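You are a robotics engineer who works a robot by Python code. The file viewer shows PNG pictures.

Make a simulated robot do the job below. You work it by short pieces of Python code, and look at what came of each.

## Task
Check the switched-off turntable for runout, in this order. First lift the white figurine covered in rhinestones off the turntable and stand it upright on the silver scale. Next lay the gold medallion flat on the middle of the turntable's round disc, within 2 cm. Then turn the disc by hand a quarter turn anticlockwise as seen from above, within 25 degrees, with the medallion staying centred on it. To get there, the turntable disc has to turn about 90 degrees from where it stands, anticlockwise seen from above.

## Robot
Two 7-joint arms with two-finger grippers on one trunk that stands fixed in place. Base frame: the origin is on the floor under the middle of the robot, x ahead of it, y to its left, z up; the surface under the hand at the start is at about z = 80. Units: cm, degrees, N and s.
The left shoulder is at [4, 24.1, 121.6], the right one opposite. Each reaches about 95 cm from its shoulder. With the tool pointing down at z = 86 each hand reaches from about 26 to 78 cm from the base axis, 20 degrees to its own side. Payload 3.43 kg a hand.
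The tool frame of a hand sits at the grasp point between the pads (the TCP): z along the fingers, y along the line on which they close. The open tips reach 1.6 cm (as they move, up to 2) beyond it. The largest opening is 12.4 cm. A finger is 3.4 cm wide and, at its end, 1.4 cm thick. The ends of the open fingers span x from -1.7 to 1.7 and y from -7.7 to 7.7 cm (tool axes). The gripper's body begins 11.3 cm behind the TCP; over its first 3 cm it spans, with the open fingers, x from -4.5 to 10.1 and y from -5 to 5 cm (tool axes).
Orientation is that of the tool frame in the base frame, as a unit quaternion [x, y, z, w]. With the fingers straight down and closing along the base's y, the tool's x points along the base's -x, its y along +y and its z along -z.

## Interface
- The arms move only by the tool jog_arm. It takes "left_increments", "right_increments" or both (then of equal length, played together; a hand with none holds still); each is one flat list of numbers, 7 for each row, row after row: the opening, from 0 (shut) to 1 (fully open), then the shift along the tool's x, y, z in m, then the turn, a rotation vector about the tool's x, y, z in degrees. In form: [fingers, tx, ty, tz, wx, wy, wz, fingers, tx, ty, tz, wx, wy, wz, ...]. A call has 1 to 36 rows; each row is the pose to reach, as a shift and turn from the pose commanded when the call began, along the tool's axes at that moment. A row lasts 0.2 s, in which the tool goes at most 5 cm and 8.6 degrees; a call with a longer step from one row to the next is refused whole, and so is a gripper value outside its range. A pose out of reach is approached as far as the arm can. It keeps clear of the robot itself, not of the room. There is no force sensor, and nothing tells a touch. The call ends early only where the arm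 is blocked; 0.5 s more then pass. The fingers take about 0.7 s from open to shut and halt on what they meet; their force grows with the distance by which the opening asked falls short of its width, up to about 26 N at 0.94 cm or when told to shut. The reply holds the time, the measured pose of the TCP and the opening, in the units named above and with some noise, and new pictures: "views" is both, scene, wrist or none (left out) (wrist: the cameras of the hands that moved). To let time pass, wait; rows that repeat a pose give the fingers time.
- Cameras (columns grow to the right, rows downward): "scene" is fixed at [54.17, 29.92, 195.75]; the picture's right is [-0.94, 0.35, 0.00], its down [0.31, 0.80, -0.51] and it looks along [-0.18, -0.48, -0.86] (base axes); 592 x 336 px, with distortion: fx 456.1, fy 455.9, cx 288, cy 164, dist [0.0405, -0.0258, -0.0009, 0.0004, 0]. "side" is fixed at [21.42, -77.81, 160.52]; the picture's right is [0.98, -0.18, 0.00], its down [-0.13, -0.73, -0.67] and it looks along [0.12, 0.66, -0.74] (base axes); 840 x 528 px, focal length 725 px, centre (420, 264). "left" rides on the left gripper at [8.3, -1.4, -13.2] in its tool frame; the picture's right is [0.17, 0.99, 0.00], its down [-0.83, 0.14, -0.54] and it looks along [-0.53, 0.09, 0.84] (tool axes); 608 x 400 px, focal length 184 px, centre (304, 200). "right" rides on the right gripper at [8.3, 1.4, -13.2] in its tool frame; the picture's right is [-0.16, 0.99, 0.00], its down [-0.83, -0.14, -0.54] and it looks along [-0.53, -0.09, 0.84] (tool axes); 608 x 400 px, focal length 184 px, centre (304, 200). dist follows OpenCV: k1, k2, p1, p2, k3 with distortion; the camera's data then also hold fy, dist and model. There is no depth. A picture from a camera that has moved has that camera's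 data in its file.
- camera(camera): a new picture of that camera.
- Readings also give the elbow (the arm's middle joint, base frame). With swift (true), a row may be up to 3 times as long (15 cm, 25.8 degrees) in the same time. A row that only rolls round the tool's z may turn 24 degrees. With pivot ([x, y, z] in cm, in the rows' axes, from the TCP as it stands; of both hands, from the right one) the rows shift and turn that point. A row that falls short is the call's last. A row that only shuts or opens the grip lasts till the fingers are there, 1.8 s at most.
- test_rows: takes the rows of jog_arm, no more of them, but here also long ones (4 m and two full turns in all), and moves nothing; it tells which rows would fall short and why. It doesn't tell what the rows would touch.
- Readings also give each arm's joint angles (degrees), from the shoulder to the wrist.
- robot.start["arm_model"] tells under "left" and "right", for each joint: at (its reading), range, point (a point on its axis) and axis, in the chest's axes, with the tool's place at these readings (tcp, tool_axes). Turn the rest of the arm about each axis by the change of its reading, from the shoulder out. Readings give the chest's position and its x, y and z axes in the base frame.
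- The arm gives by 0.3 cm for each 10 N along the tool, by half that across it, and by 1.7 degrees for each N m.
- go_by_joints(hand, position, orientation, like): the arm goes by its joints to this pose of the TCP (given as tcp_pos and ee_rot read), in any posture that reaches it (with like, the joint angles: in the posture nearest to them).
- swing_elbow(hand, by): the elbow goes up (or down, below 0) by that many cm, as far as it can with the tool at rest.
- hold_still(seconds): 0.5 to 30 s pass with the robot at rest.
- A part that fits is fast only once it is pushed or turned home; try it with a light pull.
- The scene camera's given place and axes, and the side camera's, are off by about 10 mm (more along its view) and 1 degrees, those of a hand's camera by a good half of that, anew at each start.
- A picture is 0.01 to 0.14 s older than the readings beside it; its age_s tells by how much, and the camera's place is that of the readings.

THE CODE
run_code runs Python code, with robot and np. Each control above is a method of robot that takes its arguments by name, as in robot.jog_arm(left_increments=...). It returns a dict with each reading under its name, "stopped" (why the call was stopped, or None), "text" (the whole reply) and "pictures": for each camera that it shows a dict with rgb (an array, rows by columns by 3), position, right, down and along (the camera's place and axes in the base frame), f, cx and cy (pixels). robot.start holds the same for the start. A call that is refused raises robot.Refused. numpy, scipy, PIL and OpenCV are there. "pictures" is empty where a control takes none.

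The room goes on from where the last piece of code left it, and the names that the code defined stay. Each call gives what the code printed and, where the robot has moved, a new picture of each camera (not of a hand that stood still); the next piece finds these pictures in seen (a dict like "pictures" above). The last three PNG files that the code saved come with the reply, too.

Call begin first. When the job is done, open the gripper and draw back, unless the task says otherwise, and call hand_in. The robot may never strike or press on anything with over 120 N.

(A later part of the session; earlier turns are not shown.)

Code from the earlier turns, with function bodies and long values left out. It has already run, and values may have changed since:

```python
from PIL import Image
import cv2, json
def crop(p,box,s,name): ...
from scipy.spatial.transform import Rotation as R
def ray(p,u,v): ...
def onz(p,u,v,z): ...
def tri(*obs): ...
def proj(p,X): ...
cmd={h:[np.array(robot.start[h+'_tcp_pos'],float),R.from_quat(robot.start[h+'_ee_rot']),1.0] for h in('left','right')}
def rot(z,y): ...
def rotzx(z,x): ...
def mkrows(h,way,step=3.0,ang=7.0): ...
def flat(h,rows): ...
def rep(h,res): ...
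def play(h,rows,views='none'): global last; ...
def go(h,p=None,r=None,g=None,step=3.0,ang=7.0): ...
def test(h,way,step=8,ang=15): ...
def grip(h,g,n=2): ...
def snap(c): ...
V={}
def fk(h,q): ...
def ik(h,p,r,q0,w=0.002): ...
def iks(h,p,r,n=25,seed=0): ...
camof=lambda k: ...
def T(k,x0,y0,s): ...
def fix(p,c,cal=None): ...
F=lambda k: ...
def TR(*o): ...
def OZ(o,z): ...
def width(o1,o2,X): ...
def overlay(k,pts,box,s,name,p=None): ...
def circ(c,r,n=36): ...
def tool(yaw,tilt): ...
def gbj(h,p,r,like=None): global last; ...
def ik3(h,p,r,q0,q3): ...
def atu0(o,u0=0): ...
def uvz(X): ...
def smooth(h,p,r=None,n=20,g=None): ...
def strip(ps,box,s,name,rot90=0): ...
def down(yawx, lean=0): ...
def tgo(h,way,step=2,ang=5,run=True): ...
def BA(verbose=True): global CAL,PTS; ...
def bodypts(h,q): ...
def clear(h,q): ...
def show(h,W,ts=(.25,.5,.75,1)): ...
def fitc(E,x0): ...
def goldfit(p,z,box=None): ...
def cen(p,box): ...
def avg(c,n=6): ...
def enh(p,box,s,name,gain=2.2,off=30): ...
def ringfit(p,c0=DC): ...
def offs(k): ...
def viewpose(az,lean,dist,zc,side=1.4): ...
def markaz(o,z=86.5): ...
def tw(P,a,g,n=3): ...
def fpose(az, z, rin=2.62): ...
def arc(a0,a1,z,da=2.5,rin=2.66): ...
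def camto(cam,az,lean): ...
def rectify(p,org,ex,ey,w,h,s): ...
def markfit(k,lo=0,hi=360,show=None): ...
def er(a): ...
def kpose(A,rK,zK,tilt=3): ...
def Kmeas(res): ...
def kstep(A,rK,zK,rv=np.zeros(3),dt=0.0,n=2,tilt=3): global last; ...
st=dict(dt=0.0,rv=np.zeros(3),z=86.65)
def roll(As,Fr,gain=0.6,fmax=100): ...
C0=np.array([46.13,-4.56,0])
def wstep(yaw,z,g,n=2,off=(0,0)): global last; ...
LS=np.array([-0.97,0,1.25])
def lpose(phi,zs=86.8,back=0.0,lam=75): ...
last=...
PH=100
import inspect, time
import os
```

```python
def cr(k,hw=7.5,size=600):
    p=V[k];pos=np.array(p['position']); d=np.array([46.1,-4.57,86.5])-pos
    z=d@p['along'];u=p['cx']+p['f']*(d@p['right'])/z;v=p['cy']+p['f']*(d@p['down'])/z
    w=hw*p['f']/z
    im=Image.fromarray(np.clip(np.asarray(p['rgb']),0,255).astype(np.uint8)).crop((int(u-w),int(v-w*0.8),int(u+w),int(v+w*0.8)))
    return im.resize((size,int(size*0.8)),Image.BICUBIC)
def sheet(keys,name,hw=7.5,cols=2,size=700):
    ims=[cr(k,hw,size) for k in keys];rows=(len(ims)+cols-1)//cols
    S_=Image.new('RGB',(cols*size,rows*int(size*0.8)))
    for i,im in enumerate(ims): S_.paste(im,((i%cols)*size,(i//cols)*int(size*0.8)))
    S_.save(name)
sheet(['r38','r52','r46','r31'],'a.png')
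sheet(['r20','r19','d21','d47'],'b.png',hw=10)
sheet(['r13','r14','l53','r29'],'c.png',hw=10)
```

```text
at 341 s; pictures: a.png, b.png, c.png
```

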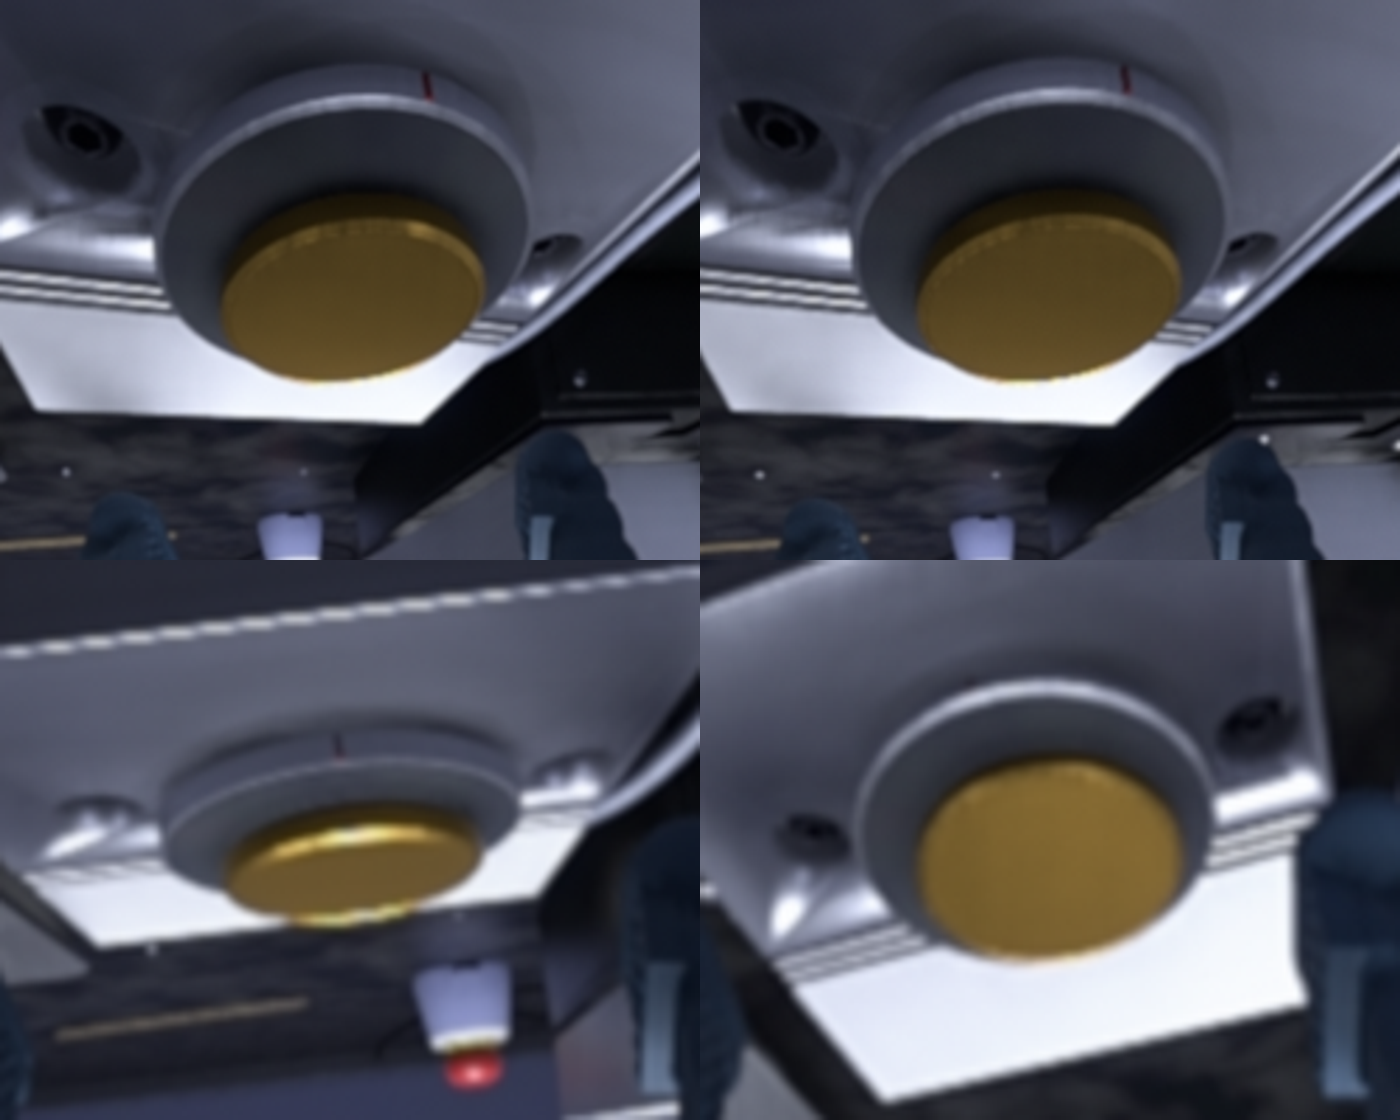

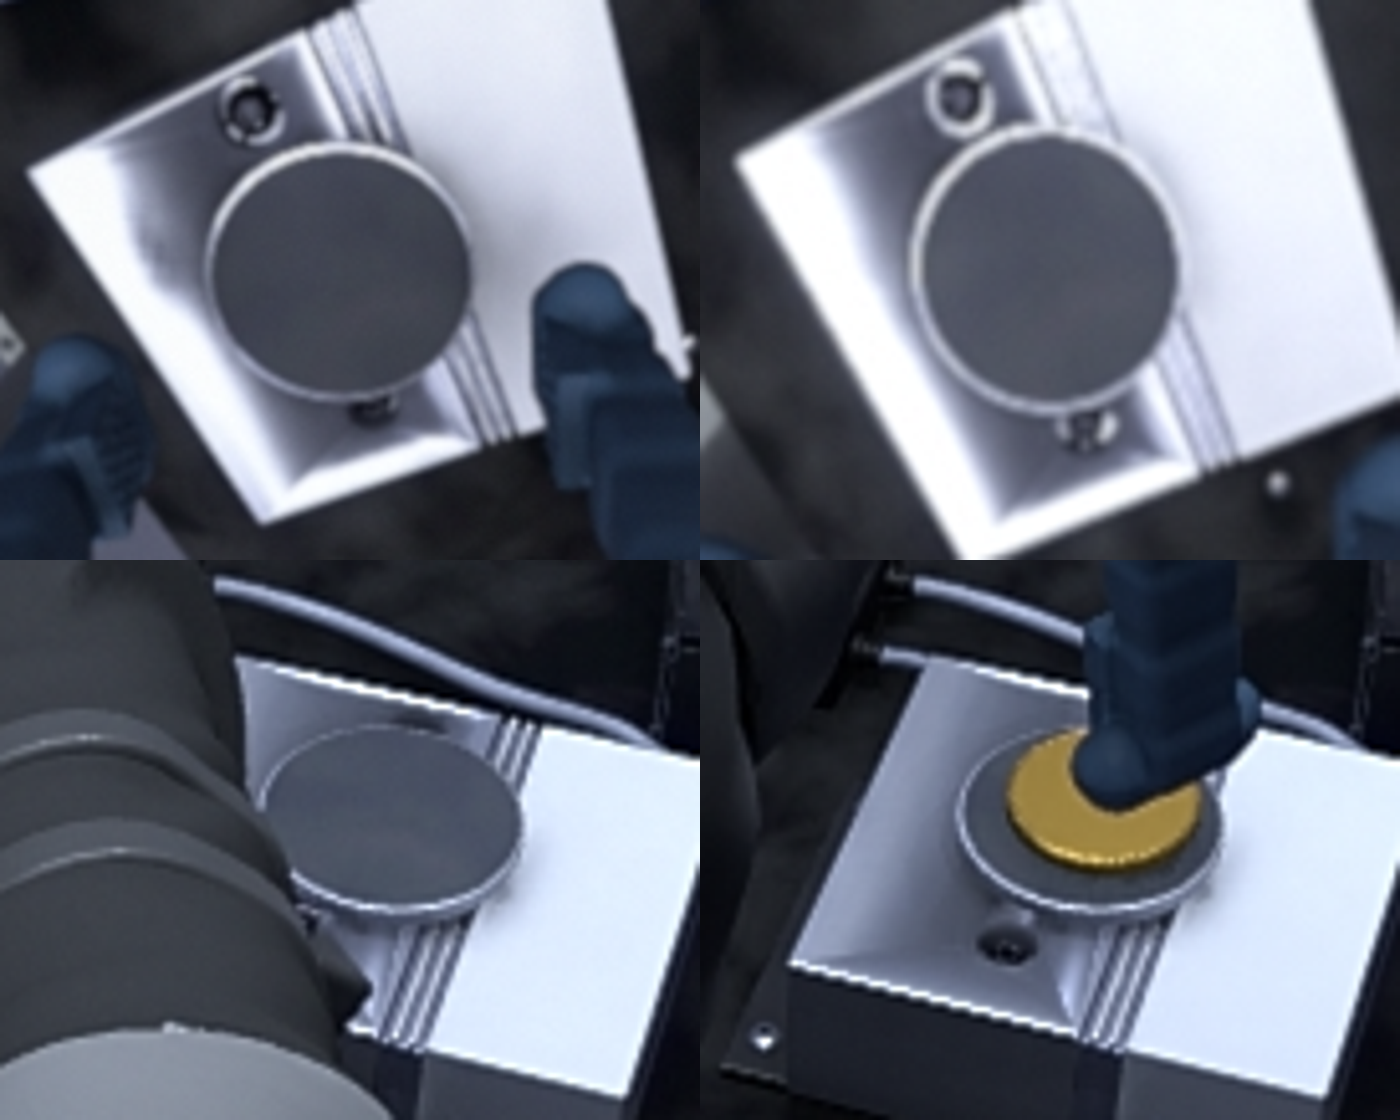

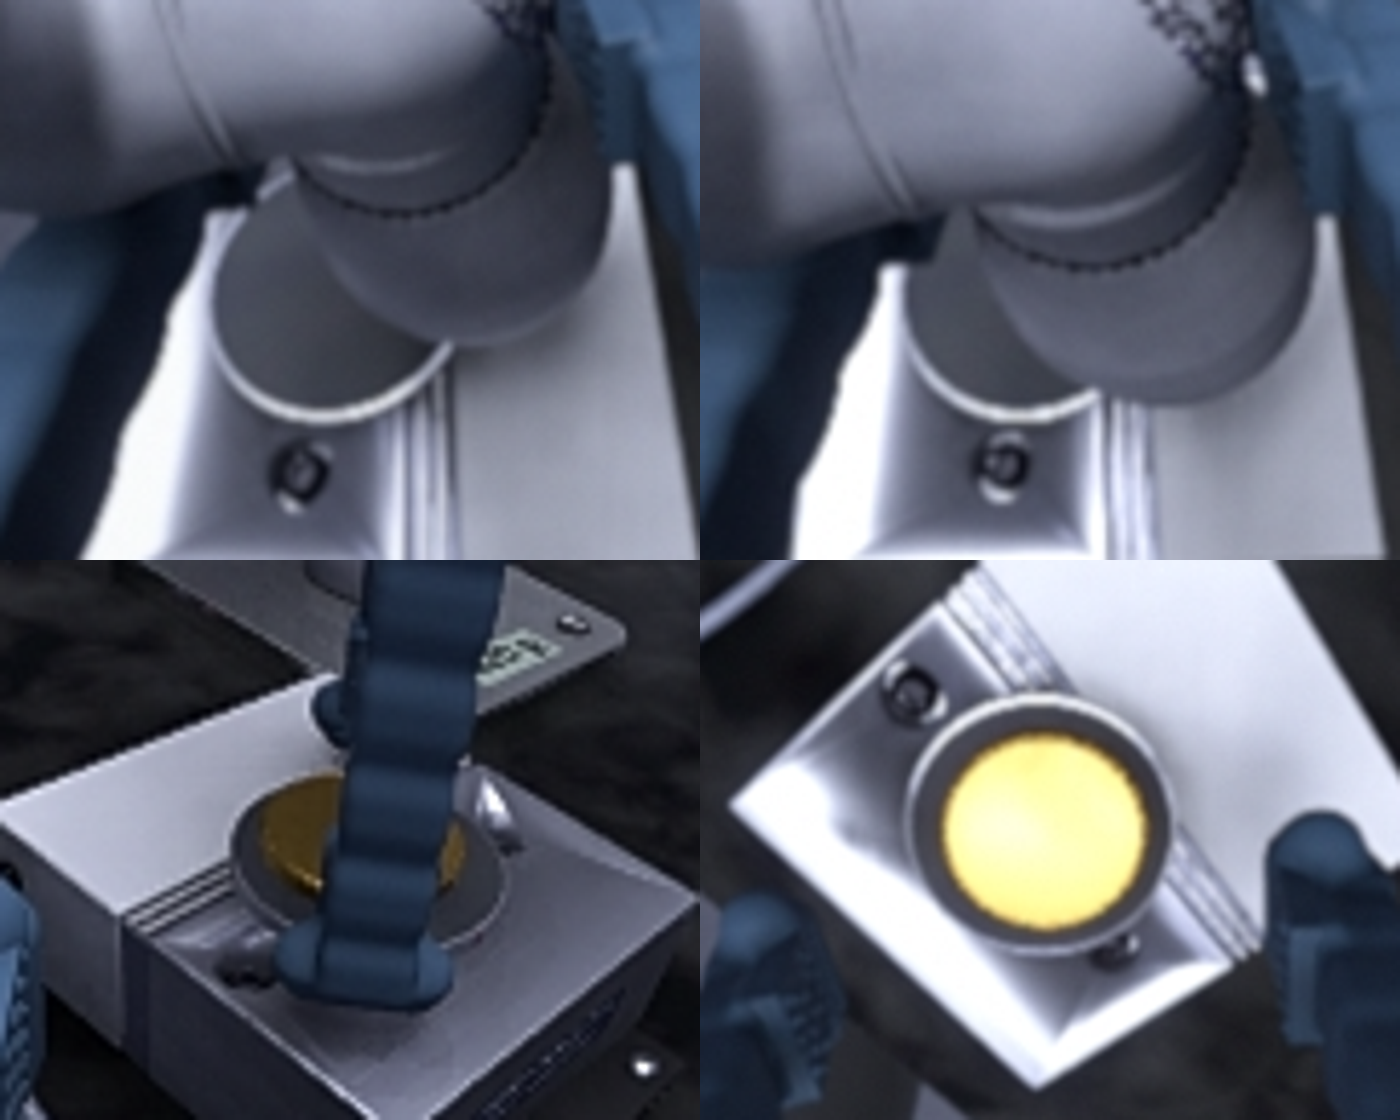

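```python
def both(rowsL,rowsR,show=True):
    global last
    res=robot.jog_arm(left_increments=flat('left',rowsL),right_increments=flat('right',rowsR));last=res
    cmd['left']=[rowsL[-1][0].copy(),rowsL[-1][1],rowsL[-1][2]];cmd['right']=[rowsR[-1][0].copy(),rowsR[-1][1],rowsR[-1][2]]
    if show: st(res)
    if res['stopped']:
        print(res['text'])
        for h in ('left','right'):
            cmd[h][0]=np.array(res[h+'_tcp_pos'],float);cmd[h][1]=R.from_quat(res[h+'_ee_rot'])
        raise RuntimeError('stopped')
    return res
def st(res):
    s='t %.1f'%res['time']
    for h in ('left','right'):
        w=(R.from_quat(res[h+'_ee_rot'])*cmd[h][1].inv()).as_rotvec(degrees=True)
        s+=' | %s e %s w %s o %.2f'%(h[0],(np.array(res[h+'_tcp_pos'])-cmd[h][0]).round(2),w.round(1),res[h+'_opening'])
    print(s)
p,r=lpose(100,86.75)
st(play('left',[(p,r,0.75)]*2))
for g in (0.68,0.62,0.5):
    res=robot.jog_arm(left_increments=flat('left',[(p,r,g)]*3));cmd['left'][2]=g;st(res)
V['r56']=avg('right',2);V['l56']=avg('left',2)
sheet(['r56','l56'],'a.png',hw=9)
```

```text
left t 342.0 pos [46.04, -3.65, 88.04] err [ 0.11 -0.02  0.03] rerr [0.05 0.02 0.01] open 9.24 J [40.0, 42.9, -71.3, 106.7, -70.1, 24.6, -74.7] elb [23.33, 46.75, 99.97] stopped None
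t 342.0 | l e [ 0.11 -0.02  0.03] w [0.1 0.  0. ] o 9.24 | r e [0.06 0.12 0.07] w [ 0.2  0.1 -0. ] o 9.21
t 342.9 | l e [ 0.11 -0.01  0.03] w [0.1 0.  0. ] o 8.41 | r e [0.06 0.12 0.07] w [ 0.2  0.1 -0. ] o 9.21
t 344.1 | l e [ 0.06 -0.03  0.03] w [-0.   0.1 -0. ] o 7.71 | r e [0.05 0.11 0.08] w [ 0.2  0.1 -0. ] o 9.21
t 345.3 | l e [-0.05 -0.03  0.04] w [ 0.1  0.3 -0.1] o 7.70 | r e [0.05 0.12 0.08] w [ 0.2  0.1 -0. ] o 9.21
at 345 s; pictures: scene, left, side, a.png
```

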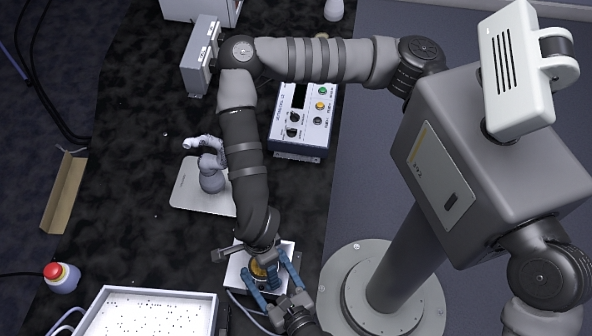

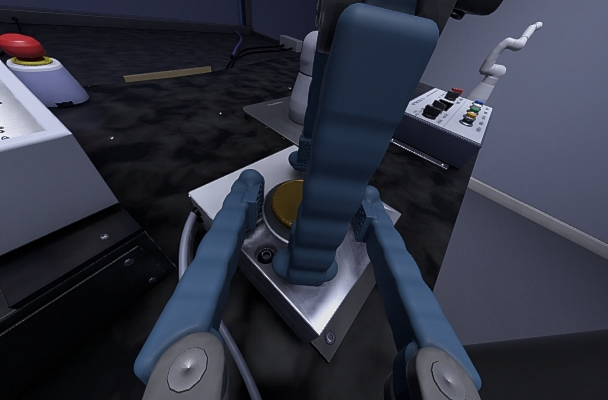

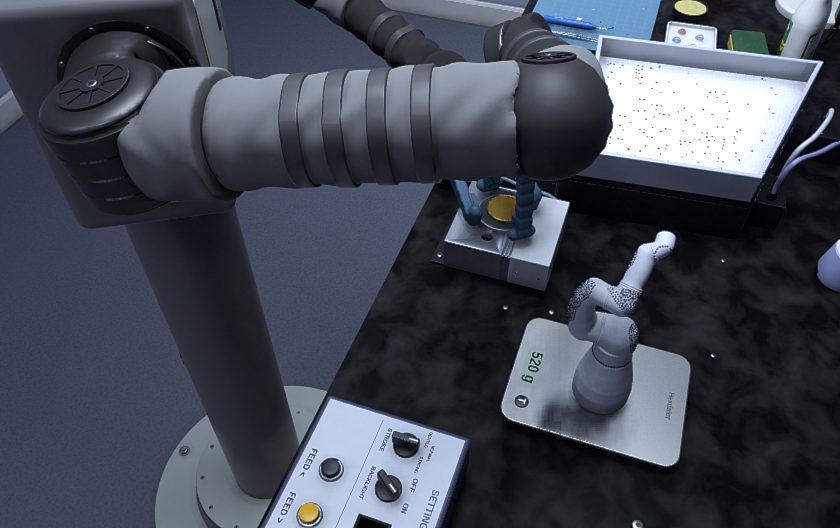

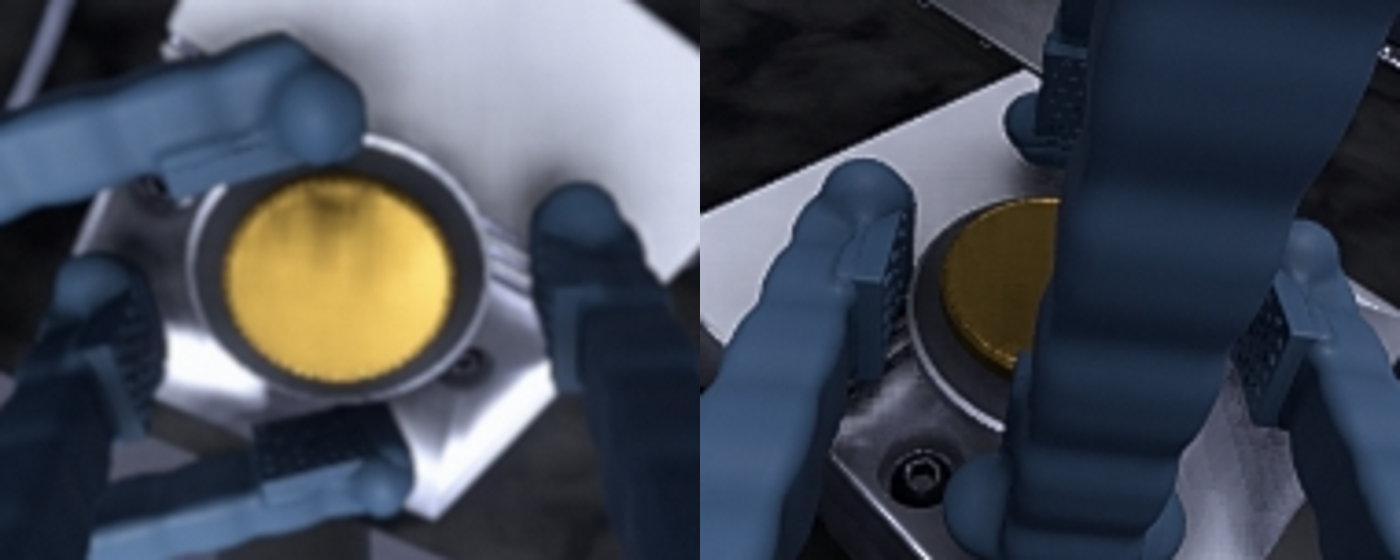

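```python
def rpose(phi,z=88.05): return C0+np.array([0,0,z]),down(phi-90,0)
pl,rl=lpose(100,86.75);pr,rr=rpose(100)
both([(pl,rl,0.5)]*2,[(pr,rr,0.74)]*2)
for g in (0.68,0.62,0.5):
    both([(pl,rl,0.5)]*3,[(pr,rr,g)]*3)
both([(pl,rl,0.3)]*3,[(pr,rr,0.3)]*3)
V['r57']=avg('right',4);V['l57']=avg('left',2);V['d57']=avg('side',4)
sheet(['r57','l57','d57'],'a.png',hw=9)
offs('r57')
```

```text
t 346.3 | l e [-0.05 -0.04  0.03] w [ 0.1  0.3 -0.1] o 7.70 | r e [-0.15 -0.03  0.02] w [ 0.2  0.1 -0. ] o 9.21
t 347.2 | l e [-0.05 -0.05  0.03] w [ 0.1  0.3 -0.1] o 7.70 | r e [-0.16 -0.02  0.02] w [ 0.2  0.1 -0. ] o 8.40
t 348.4 | l e [-0.05 -0.07  0.03] w [0.  0.2 0. ] o 7.64 | r e [-0.08  0.   -0.04] w [0.2 0.1 0.1] o 7.76
t 349.6 | l e [-0.04 -0.08  0.03] w [-0.   0.2 -0.1] o 7.64 | r e [-0.05  0.03 -0.05] w [0.2 0.2 0.2] o 7.68
t 350.4 | l e [ 0.02 -0.18 -0.05] w [-0.   0.2 -0.1] o 7.64 | r e [-0.05  0.03 -0.05] w [0.2 0.2 0.2] o 7.68
r57 offset [ 0.16 -0.01] az -5 r 0.16
at 351 s; pictures: scene, right, side, a.png
```

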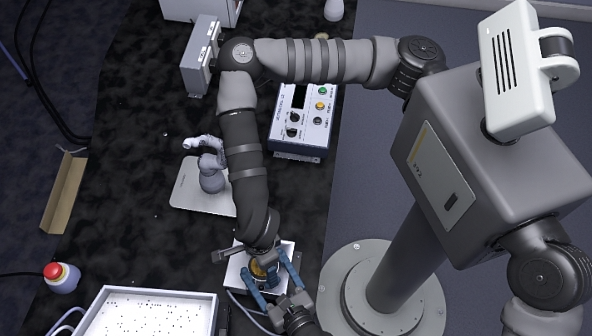

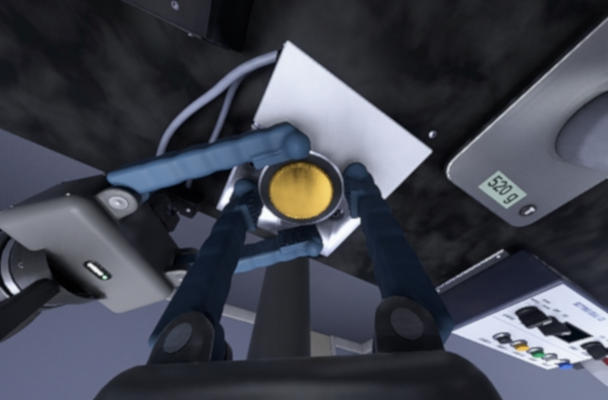

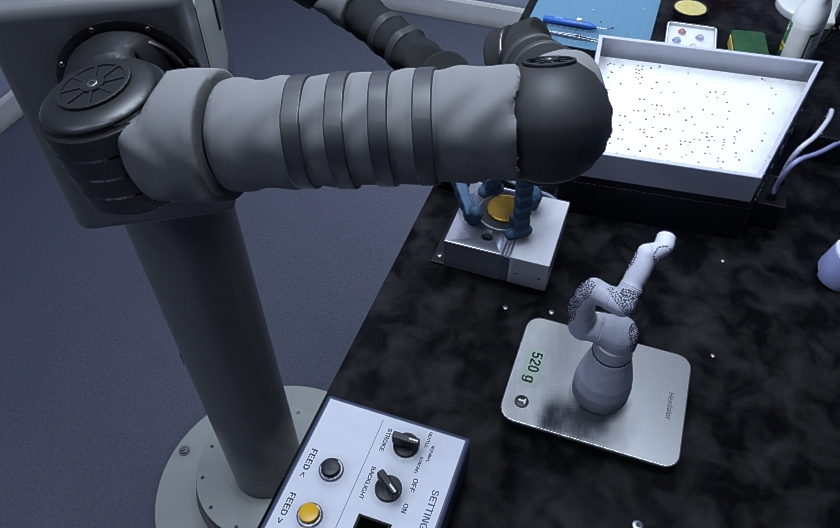

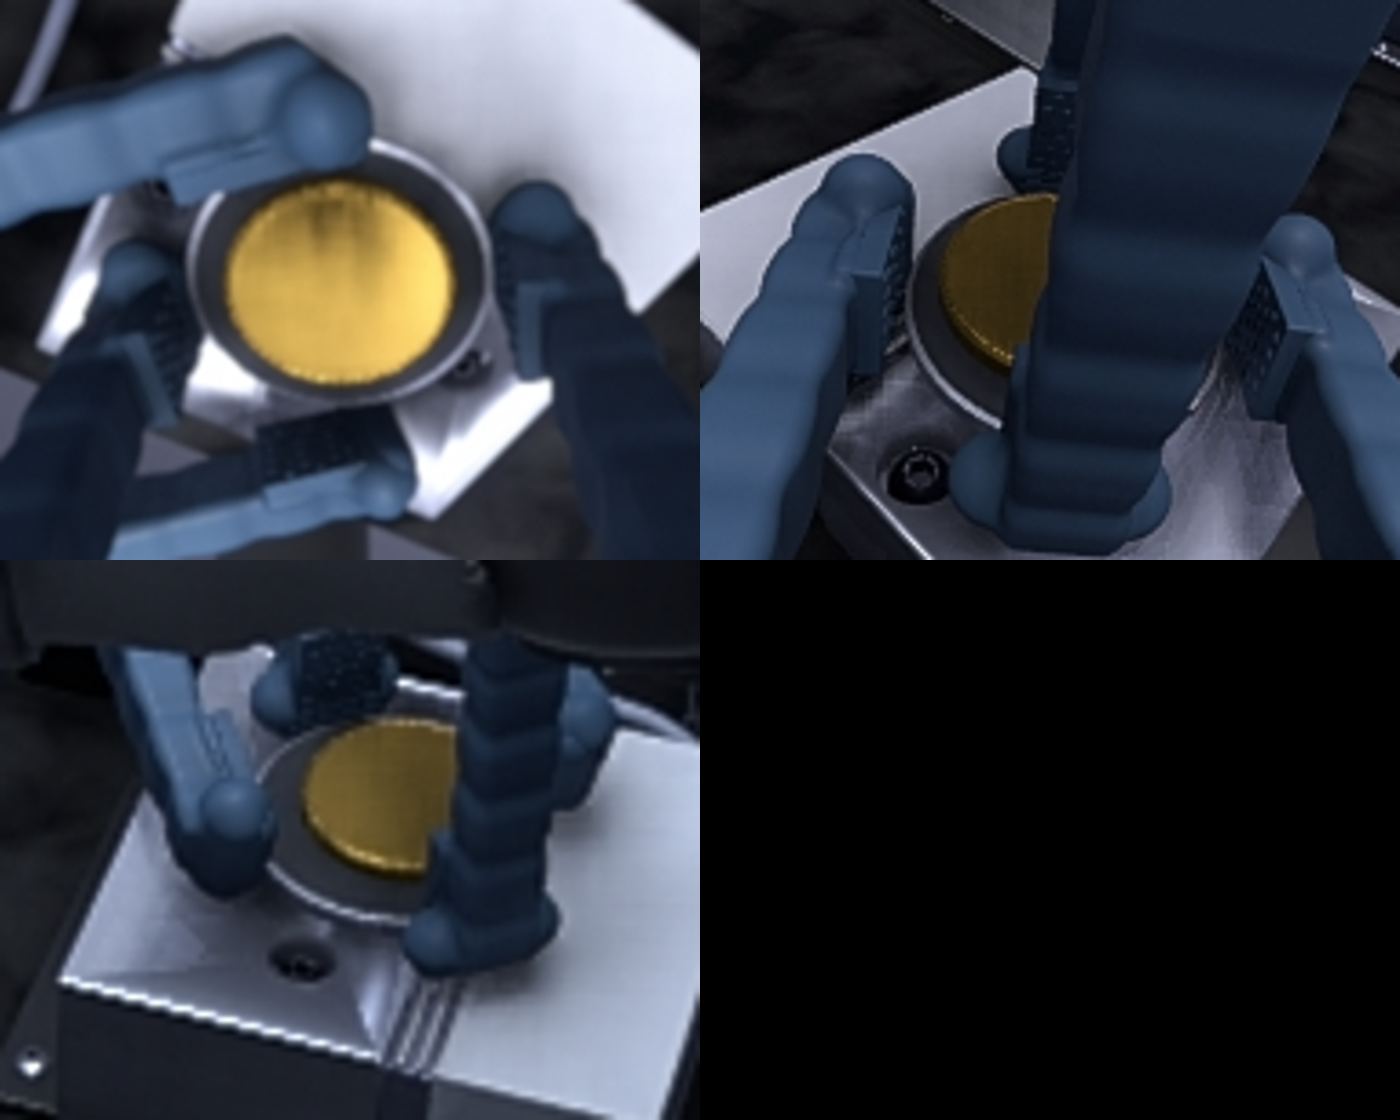

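```python
def step2(phi,zs=86.75,z=88.05,g=0.3,n=2):
    pl,rl=lpose(phi,zs);pr,rr=rpose(phi,z)
    print('phi %.1f'%phi,end=' ')
    return both([(pl,rl,g)]*n,[(pr,rr,g)]*n)
for phi in np.arange(101,110.1,1.0):
    step2(phi)
V['r58']=avg('right',4);V['l58']=avg('left',2);V['d58']=avg('side',4)
sheet(['r58','l58','d58','d57'],'a.png',hw=9)
offs('r58')
```

```text
phi 101.0 t 352.0 | l e [ 0.03 -0.22 -0.05] w [ 0.   0.2 -1. ] o 7.64 | r e [-0.05  0.03 -0.05] w [ 0.2  0.3 -0.8] o 7.68
phi 102.0 t 352.6 | l e [-0.02 -0.23  0.1 ] w [-0.   0.3 -1.3] o 7.64 | r e [-0.05  0.03 -0.05] w [ 0.2  0.3 -1.7] o 7.68
phi 103.0 t 353.5 | l e [ 0.06 -0.24  0.01] w [-0.2  0.3 -1.1] o 7.64 | r e [-0.01  0.14  0.07] w [ 0.2  0.  -1.9] o 7.68
phi 104.0 t 354.1 | l e [ 0.04 -0.37  0.07] w [-0.   0.4 -1.3] o 7.60 | r e [0.03 0.15 0.06] w [ 0.2 -0.1 -2.1] o 7.68
phi 105.0 t 354.6 | l e [ 0.06 -0.4   0.06] w [-0.2  0.3 -1.6] o 7.60 | r e [0.2  0.11 0.15] w [ 0.2 -0.1 -2. ] o 7.68
phi 106.0 t 355.4 | l e [ 0.15 -0.33  0.03] w [-0.3  0.3 -1.4] o 7.60 | r e [0.24 0.12 0.15] w [ 0.2 -0.1 -2.1] o 7.68
phi 107.0 t 356.1 | l e [ 0.18 -0.37  0.04] w [-0.2  0.4 -1.6] o 7.60 | r e [0.21 0.13 0.15] w [ 0.2  0.  -2.4] o 7.66
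phi 108.0 t 356.8 | l e [ 0.25 -0.67  0.1 ] w [ 0.3  0.5 -1.2] o 7.59 | r e [0.23 0.13 0.15] w [ 0.2 -0.1 -2.6] o 7.66
phi 109.0 t 357.5 | l e [ 0.27 -0.7   0.1 ] w [ 0.2  0.4 -1.4] o 7.52 | r e [ 0.24  0.12 -0.02] w [ 0.1  0.  -2.7] o 7.66
phi 110.0 t 358.3 | l e [ 0.23 -0.67  0.1 ] w [ 0.1  0.3 -1.7] o 7.52 | r e [ 0.21  0.12 -0.01] w [ 0.4 -0.1 -2.8] o 7.69
r58 offset [ 0.12 -0.03] az -13 r 0.13
at 359 s; pictures: scene, right, left, side, a.png
```

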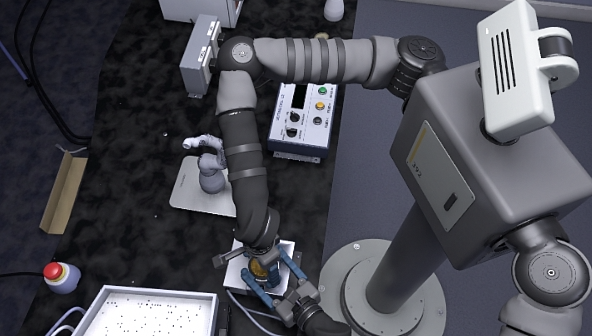

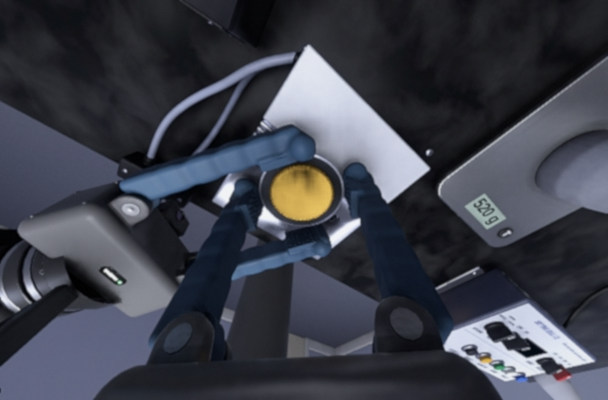

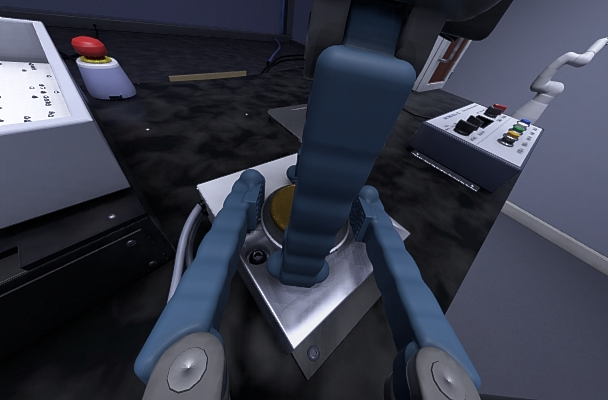

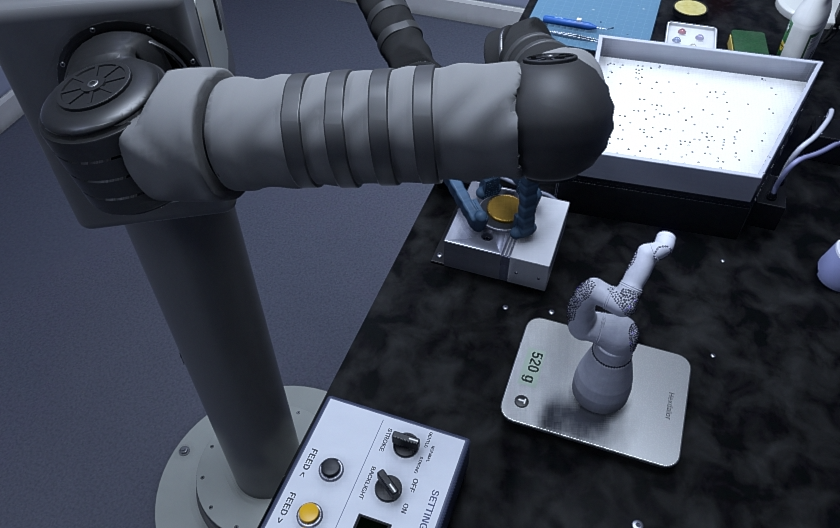

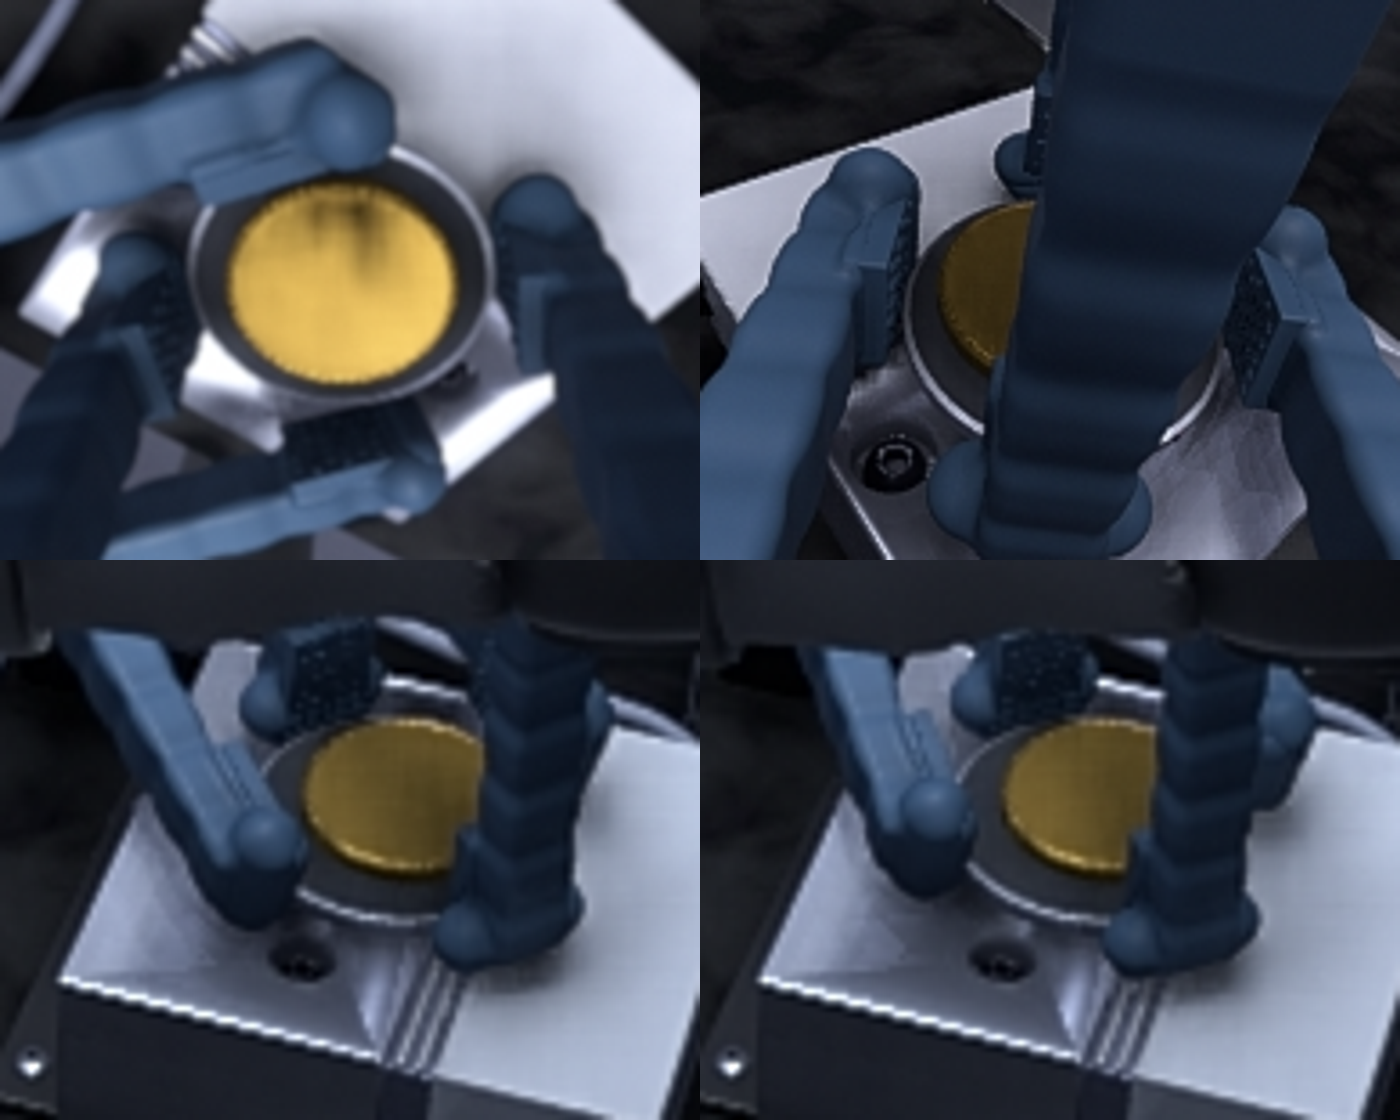

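```python
def big(k,box,s=14):
    return Image.fromarray(np.clip(np.asarray(V[k]['rgb']),0,255).astype(np.uint8)).crop(box).resize(((box[2]-box[0])*s,(box[3]-box[1])*s),Image.BICUBIC)
box=(474,188,524,234)
a=big('d57',box);b=big('d58',box);c=big('d50',box)
d=np.abs(np.asarray(V['d57']['rgb'])-np.asarray(V['d58']['rgb']))*4
dd=Image.fromarray(np.clip(d,0,255).astype(np.uint8)).crop(box).resize(a.size,Image.NEAREST)
S_=Image.new('RGB',(a.width*2,a.height*2));S_.paste(a,(0,0));S_.paste(b,(a.width,0));S_.paste(c,(0,a.height));S_.paste(dd,(a.width,a.height));S_.save('a.png')
```

```text
at 359 s; pictures: a.png
```

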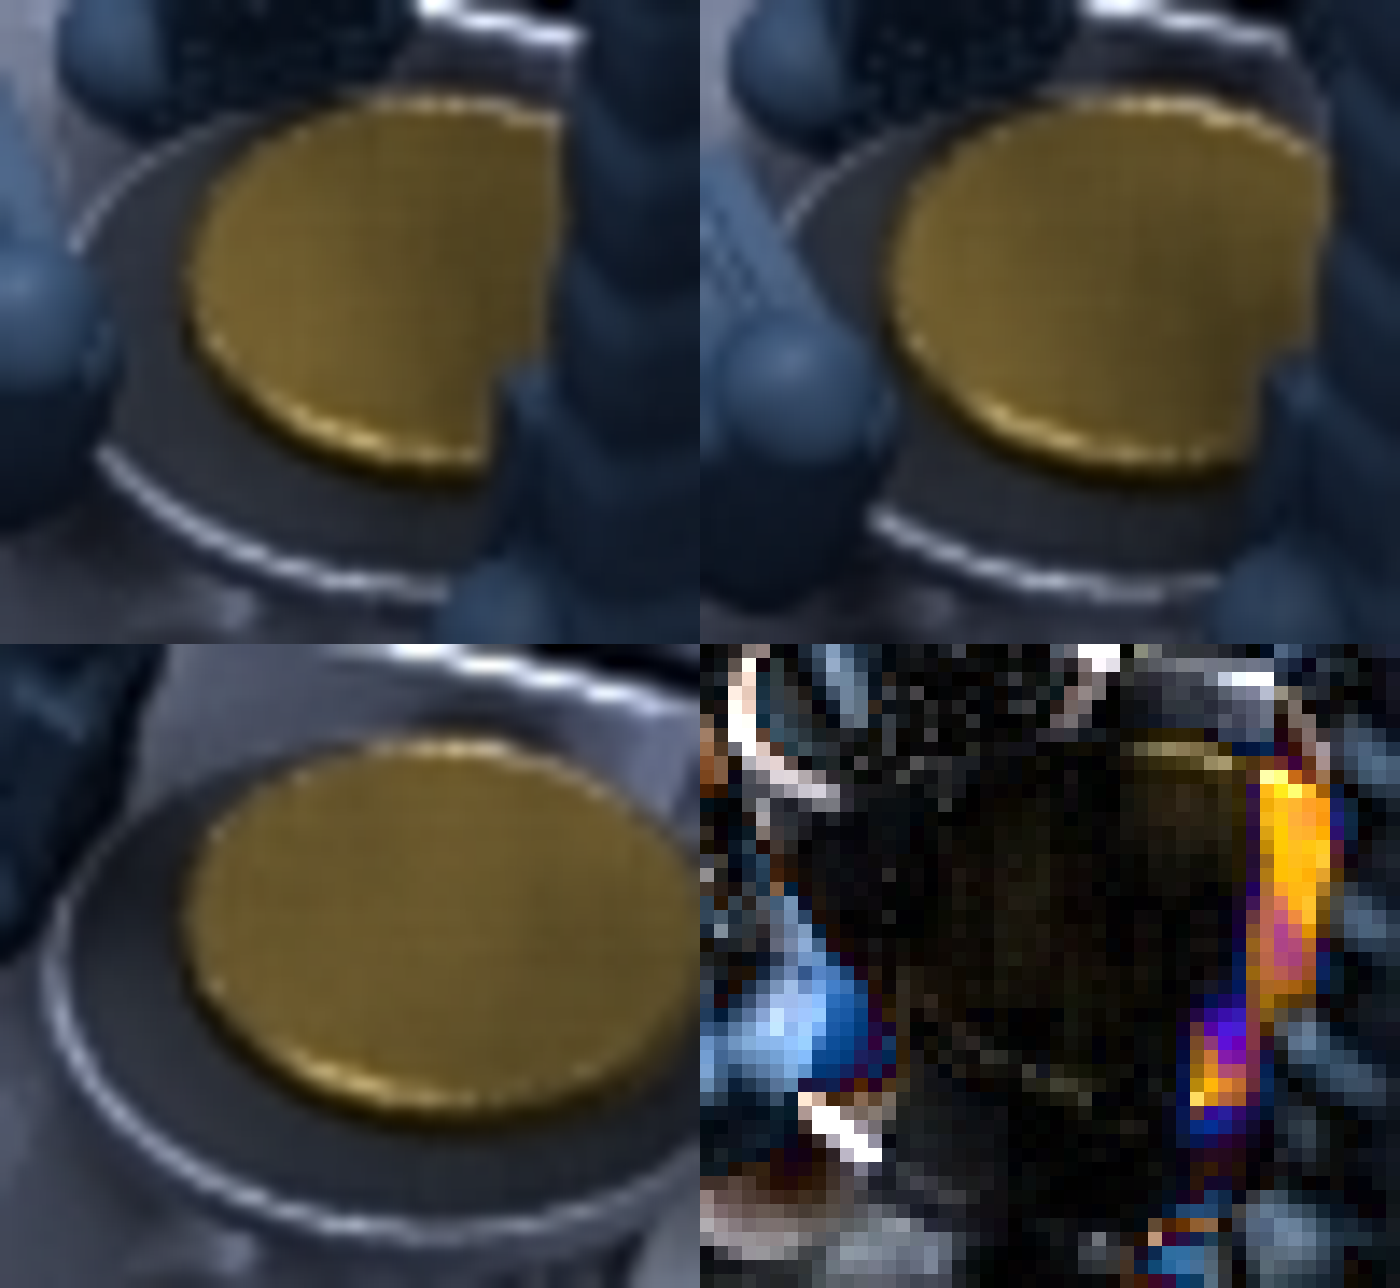

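```python
keys=[k for k in V if k[0]=='d' and k[1:].isdigit() and int(k[1:])>=28]
print(keys)
box=(476,188,526,232);s=7
S_=Image.new('RGB',(350*4,308*((len(keys)+3)//4)))
from PIL import ImageDraw
for i,k in enumerate(keys):
    im=big(k,box,s);ImageDraw.Draw(im).text((4,4),k,fill=(255,255,0));S_.paste(im,((i%4)*350,(i//4)*308))
S_.save('a.png')
```

```text
['d28', 'd29', 'd31', 'd34', 'd35', 'd36', 'd37', 'd40', 'd41', 'd43', 'd44', 'd45', 'd47', 'd48', 'd49', 'd50', 'd57', 'd58']
at 359 s; pictures: a.png
```

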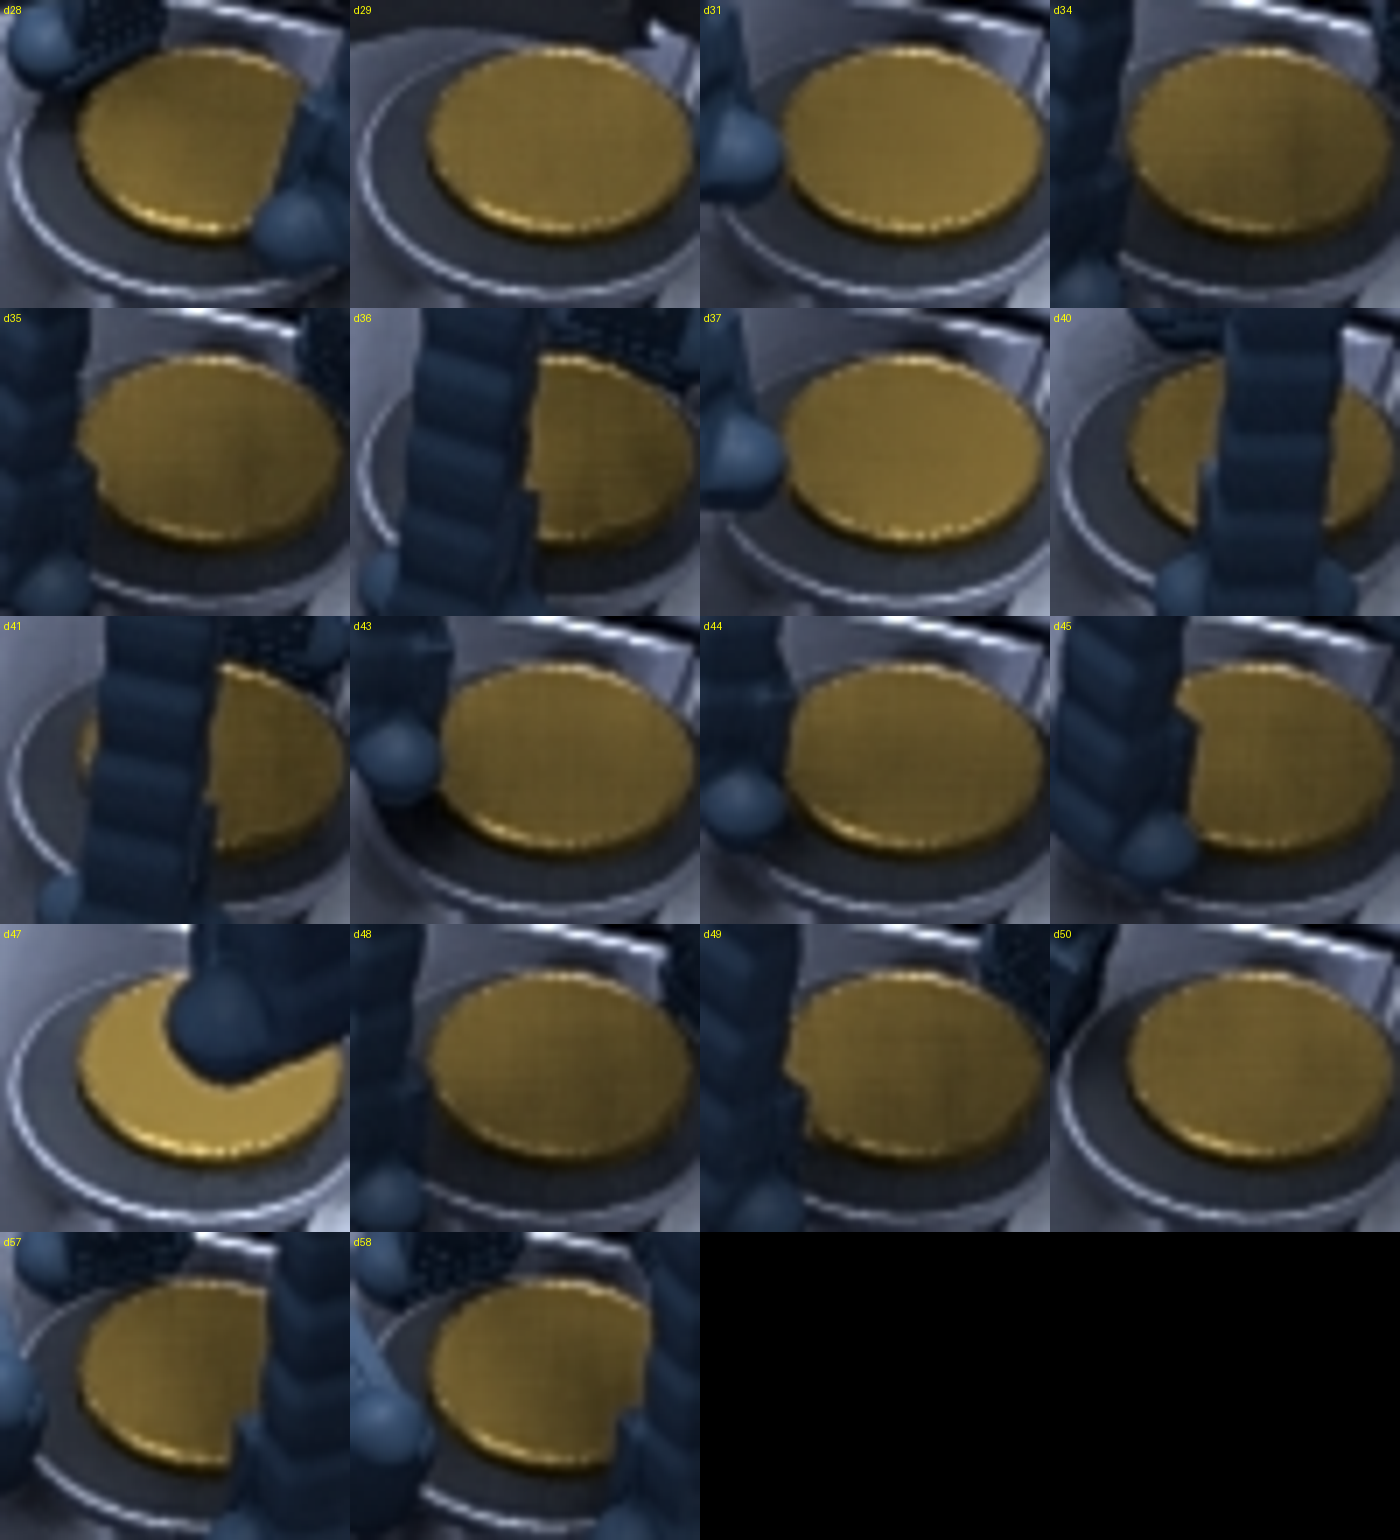

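```python
import matplotlib; matplotlib.use('Agg')
import matplotlib.pyplot as plt
fig,ax=plt.subplots(2,1,figsize=(13,12))
for j,k in enumerate(keys):
    im=np.asarray(V[k]['rgb']).astype(float); y=np.clip(im[...,0]-im[...,2],0,None)
    near=im[214:224,490:522,0].max(0); near=near/cv2.GaussianBlur(near[None],(0,0),2)[0]
    ax[0].plot(np.arange(490,522),near+0.12*j,'.-');ax[0].text(522,1+0.12*j,k)
    # subpixel top & bottom edge
    col=y[190:206,496:516]; col=col/np.median(y[200:204,496:516],0)
    top=206-np.clip(col,0,1).sum(0)
    ax[1].plot(np.arange(496,516),top+0.3*j,'.-');ax[1].text(516,top[-1]+0.3*j,k)
plt.tight_layout();plt.savefig('a.png',dpi=90)
```

```text
Traceback (most recent call last):
  File "code107", line 1, in <module>
    import matplotlib; matplotlib.use('Agg')
    ^^^^^^^^^^^^^^^^^
ModuleNotFoundError: No module named 'matplotlib'
at 359 s; pictures: none, as the robot has not moved
```

```python
S_=Image.new('RGB',(1400,1100),(255,255,255));D_=ImageDraw.Draw(S_)
for j,k in enumerate(keys):
    im=np.asarray(V[k]['rgb']).astype(float); y=np.clip(im[...,0]-im[...,2],0,None)
    near=im[214:224,490:522,0].max(0); near=near/cv2.GaussianBlur(near[None],(0,0),2)[0]
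    pts=[(20+20*i,50+57*j-250*(v-1)) for i,v in enumerate(near)];D_.line(pts,fill=(0,0,200),width=2);D_.text((670,50+57*j),k,fill=(0,0,0))
    # chromatic fraction edges
    ch=(im[...,0]-im[...,2])/(im[...,0]+im[...,2]+1)
    c=np.clip((ch+0.08)/(0.40+0.08),0,1)
    left=c[205:213,480:494].sum(1);right=c[205:213,518:530].sum(1);top=c[188:200,500:512].sum(0);bot=c[216:228,500:512].sum(0)
    print(k,'L %.2f R %.2f T %.2f B %.2f'%(494-left.mean(),518+right.mean(),200-top.mean(),216+bot.mean()))
S_.crop((0,0,720,1100)).save('a.png')
```

```text
d28 L 487.18 R 518.00 T 195.36 B 222.66
d29 L 487.47 R 524.18 T 195.26 B 222.89
d31 L 488.47 R 524.54 T 195.05 B 222.91
d34 L 487.65 R 524.38 T 195.29 B 223.00
d35 L 488.60 R 524.55 T 195.27 B 222.96
d36 L 494.00 R 524.55 T 196.26 B 221.32
d37 L 488.70 R 524.54 T 195.06 B 222.94
d40 L 487.52 R 524.50 T 199.83 B 216.00
d41 L 493.03 R 524.54 T 198.18 B 218.84
d43 L 489.63 R 524.66 T 195.26 B 222.88
d44 L 488.79 R 524.68 T 195.31 B 222.94
d45 L 494.00 R 524.44 T 195.28 B 223.00
d47 L 487.49 R 523.50 T 199.61 B 222.85
d48 L 487.83 R 524.43 T 195.32 B 222.98
d49 L 489.45 R 524.54 T 195.21 B 222.97
d50 L 487.26 R 524.46 T 195.27 B 222.94
d57 L 487.32 R 518.00 T 195.32 B 221.05
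d58 L 487.38 R 518.10 T 195.17 B 222.95
at 359 s; pictures: a.png
```

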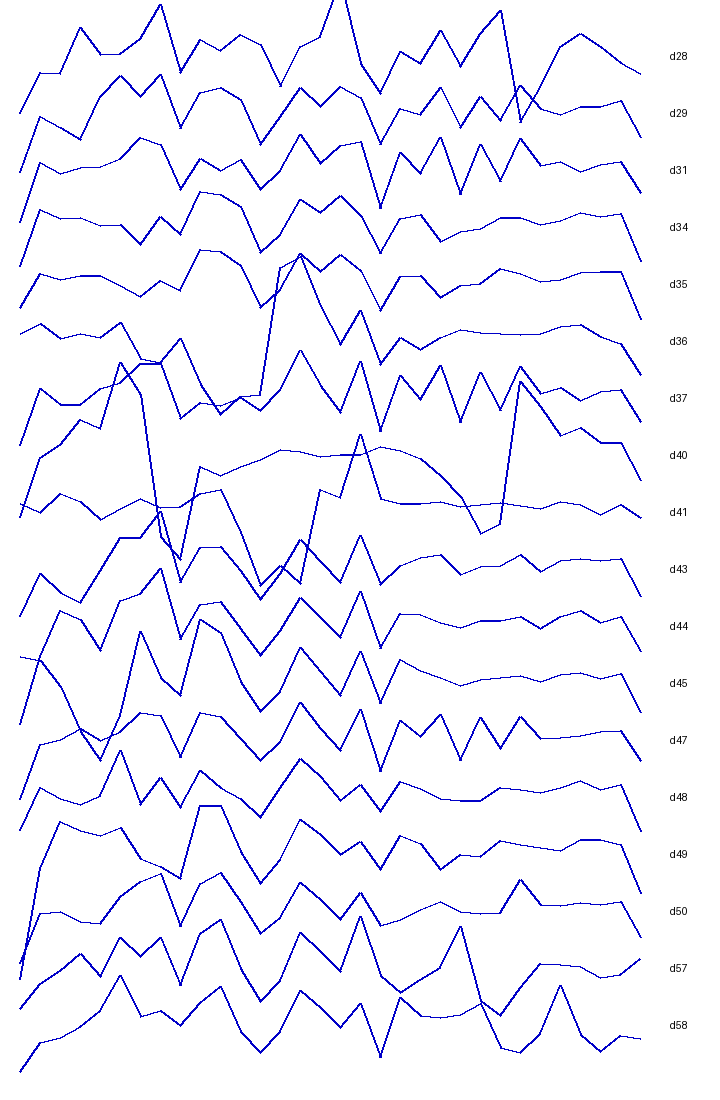

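```python
box=(470,180,545,245);s=9
def dif(k1,k2,gain=8):
    d=(np.asarray(V[k1]['rgb']).astype(float)-np.asarray(V[k2]['rgb']).astype(float)).mean(2)
    return Image.fromarray(np.clip(128+gain*d,0,255).astype(np.uint8)).convert('RGB').crop(box).resize(((box[2]-box[0])*s,(box[3]-box[1])*s),Image.NEAREST)
ims=[big('d31',box,s),big('d37',box,s),dif('d31','d37'),dif('d37','d47',4)]
S_=Image.new('RGB',(ims[0].width*2,ims[0].height*2))
for i,im in enumerate(ims): S_.paste(im,((i%2)*im.width,(i//2)*im.height))
S_.save('a.png')
for k in ['r30','r31','r37','r38','r42','r46','r52']:
    try: print(k,markfit(k,120,180))
    except Exception as e: print(k,e)
```

```text
r30 (np.float64(150.69), array([46.03, -4.54,  3.7 ]), 0.021)
r31 (np.float64(150.61), array([46.05, -4.57,  3.69]), 0.022)
r37 (np.float64(149.81), array([46.08, -4.49,  3.69]), 0.018)
r38 (np.float64(149.81), array([45.99, -4.42,  3.73]), 0.238)
r42 (np.float64(150.16), array([45.96, -4.55,  3.71]), 0.168)
r46 (np.float64(150.23), array([45.77, -4.35,  3.68]), 0.017)
r52 (np.float64(149.97), array([45.99, -4.5 ,  3.76]), 0.182)
at 359 s; pictures: a.png
```

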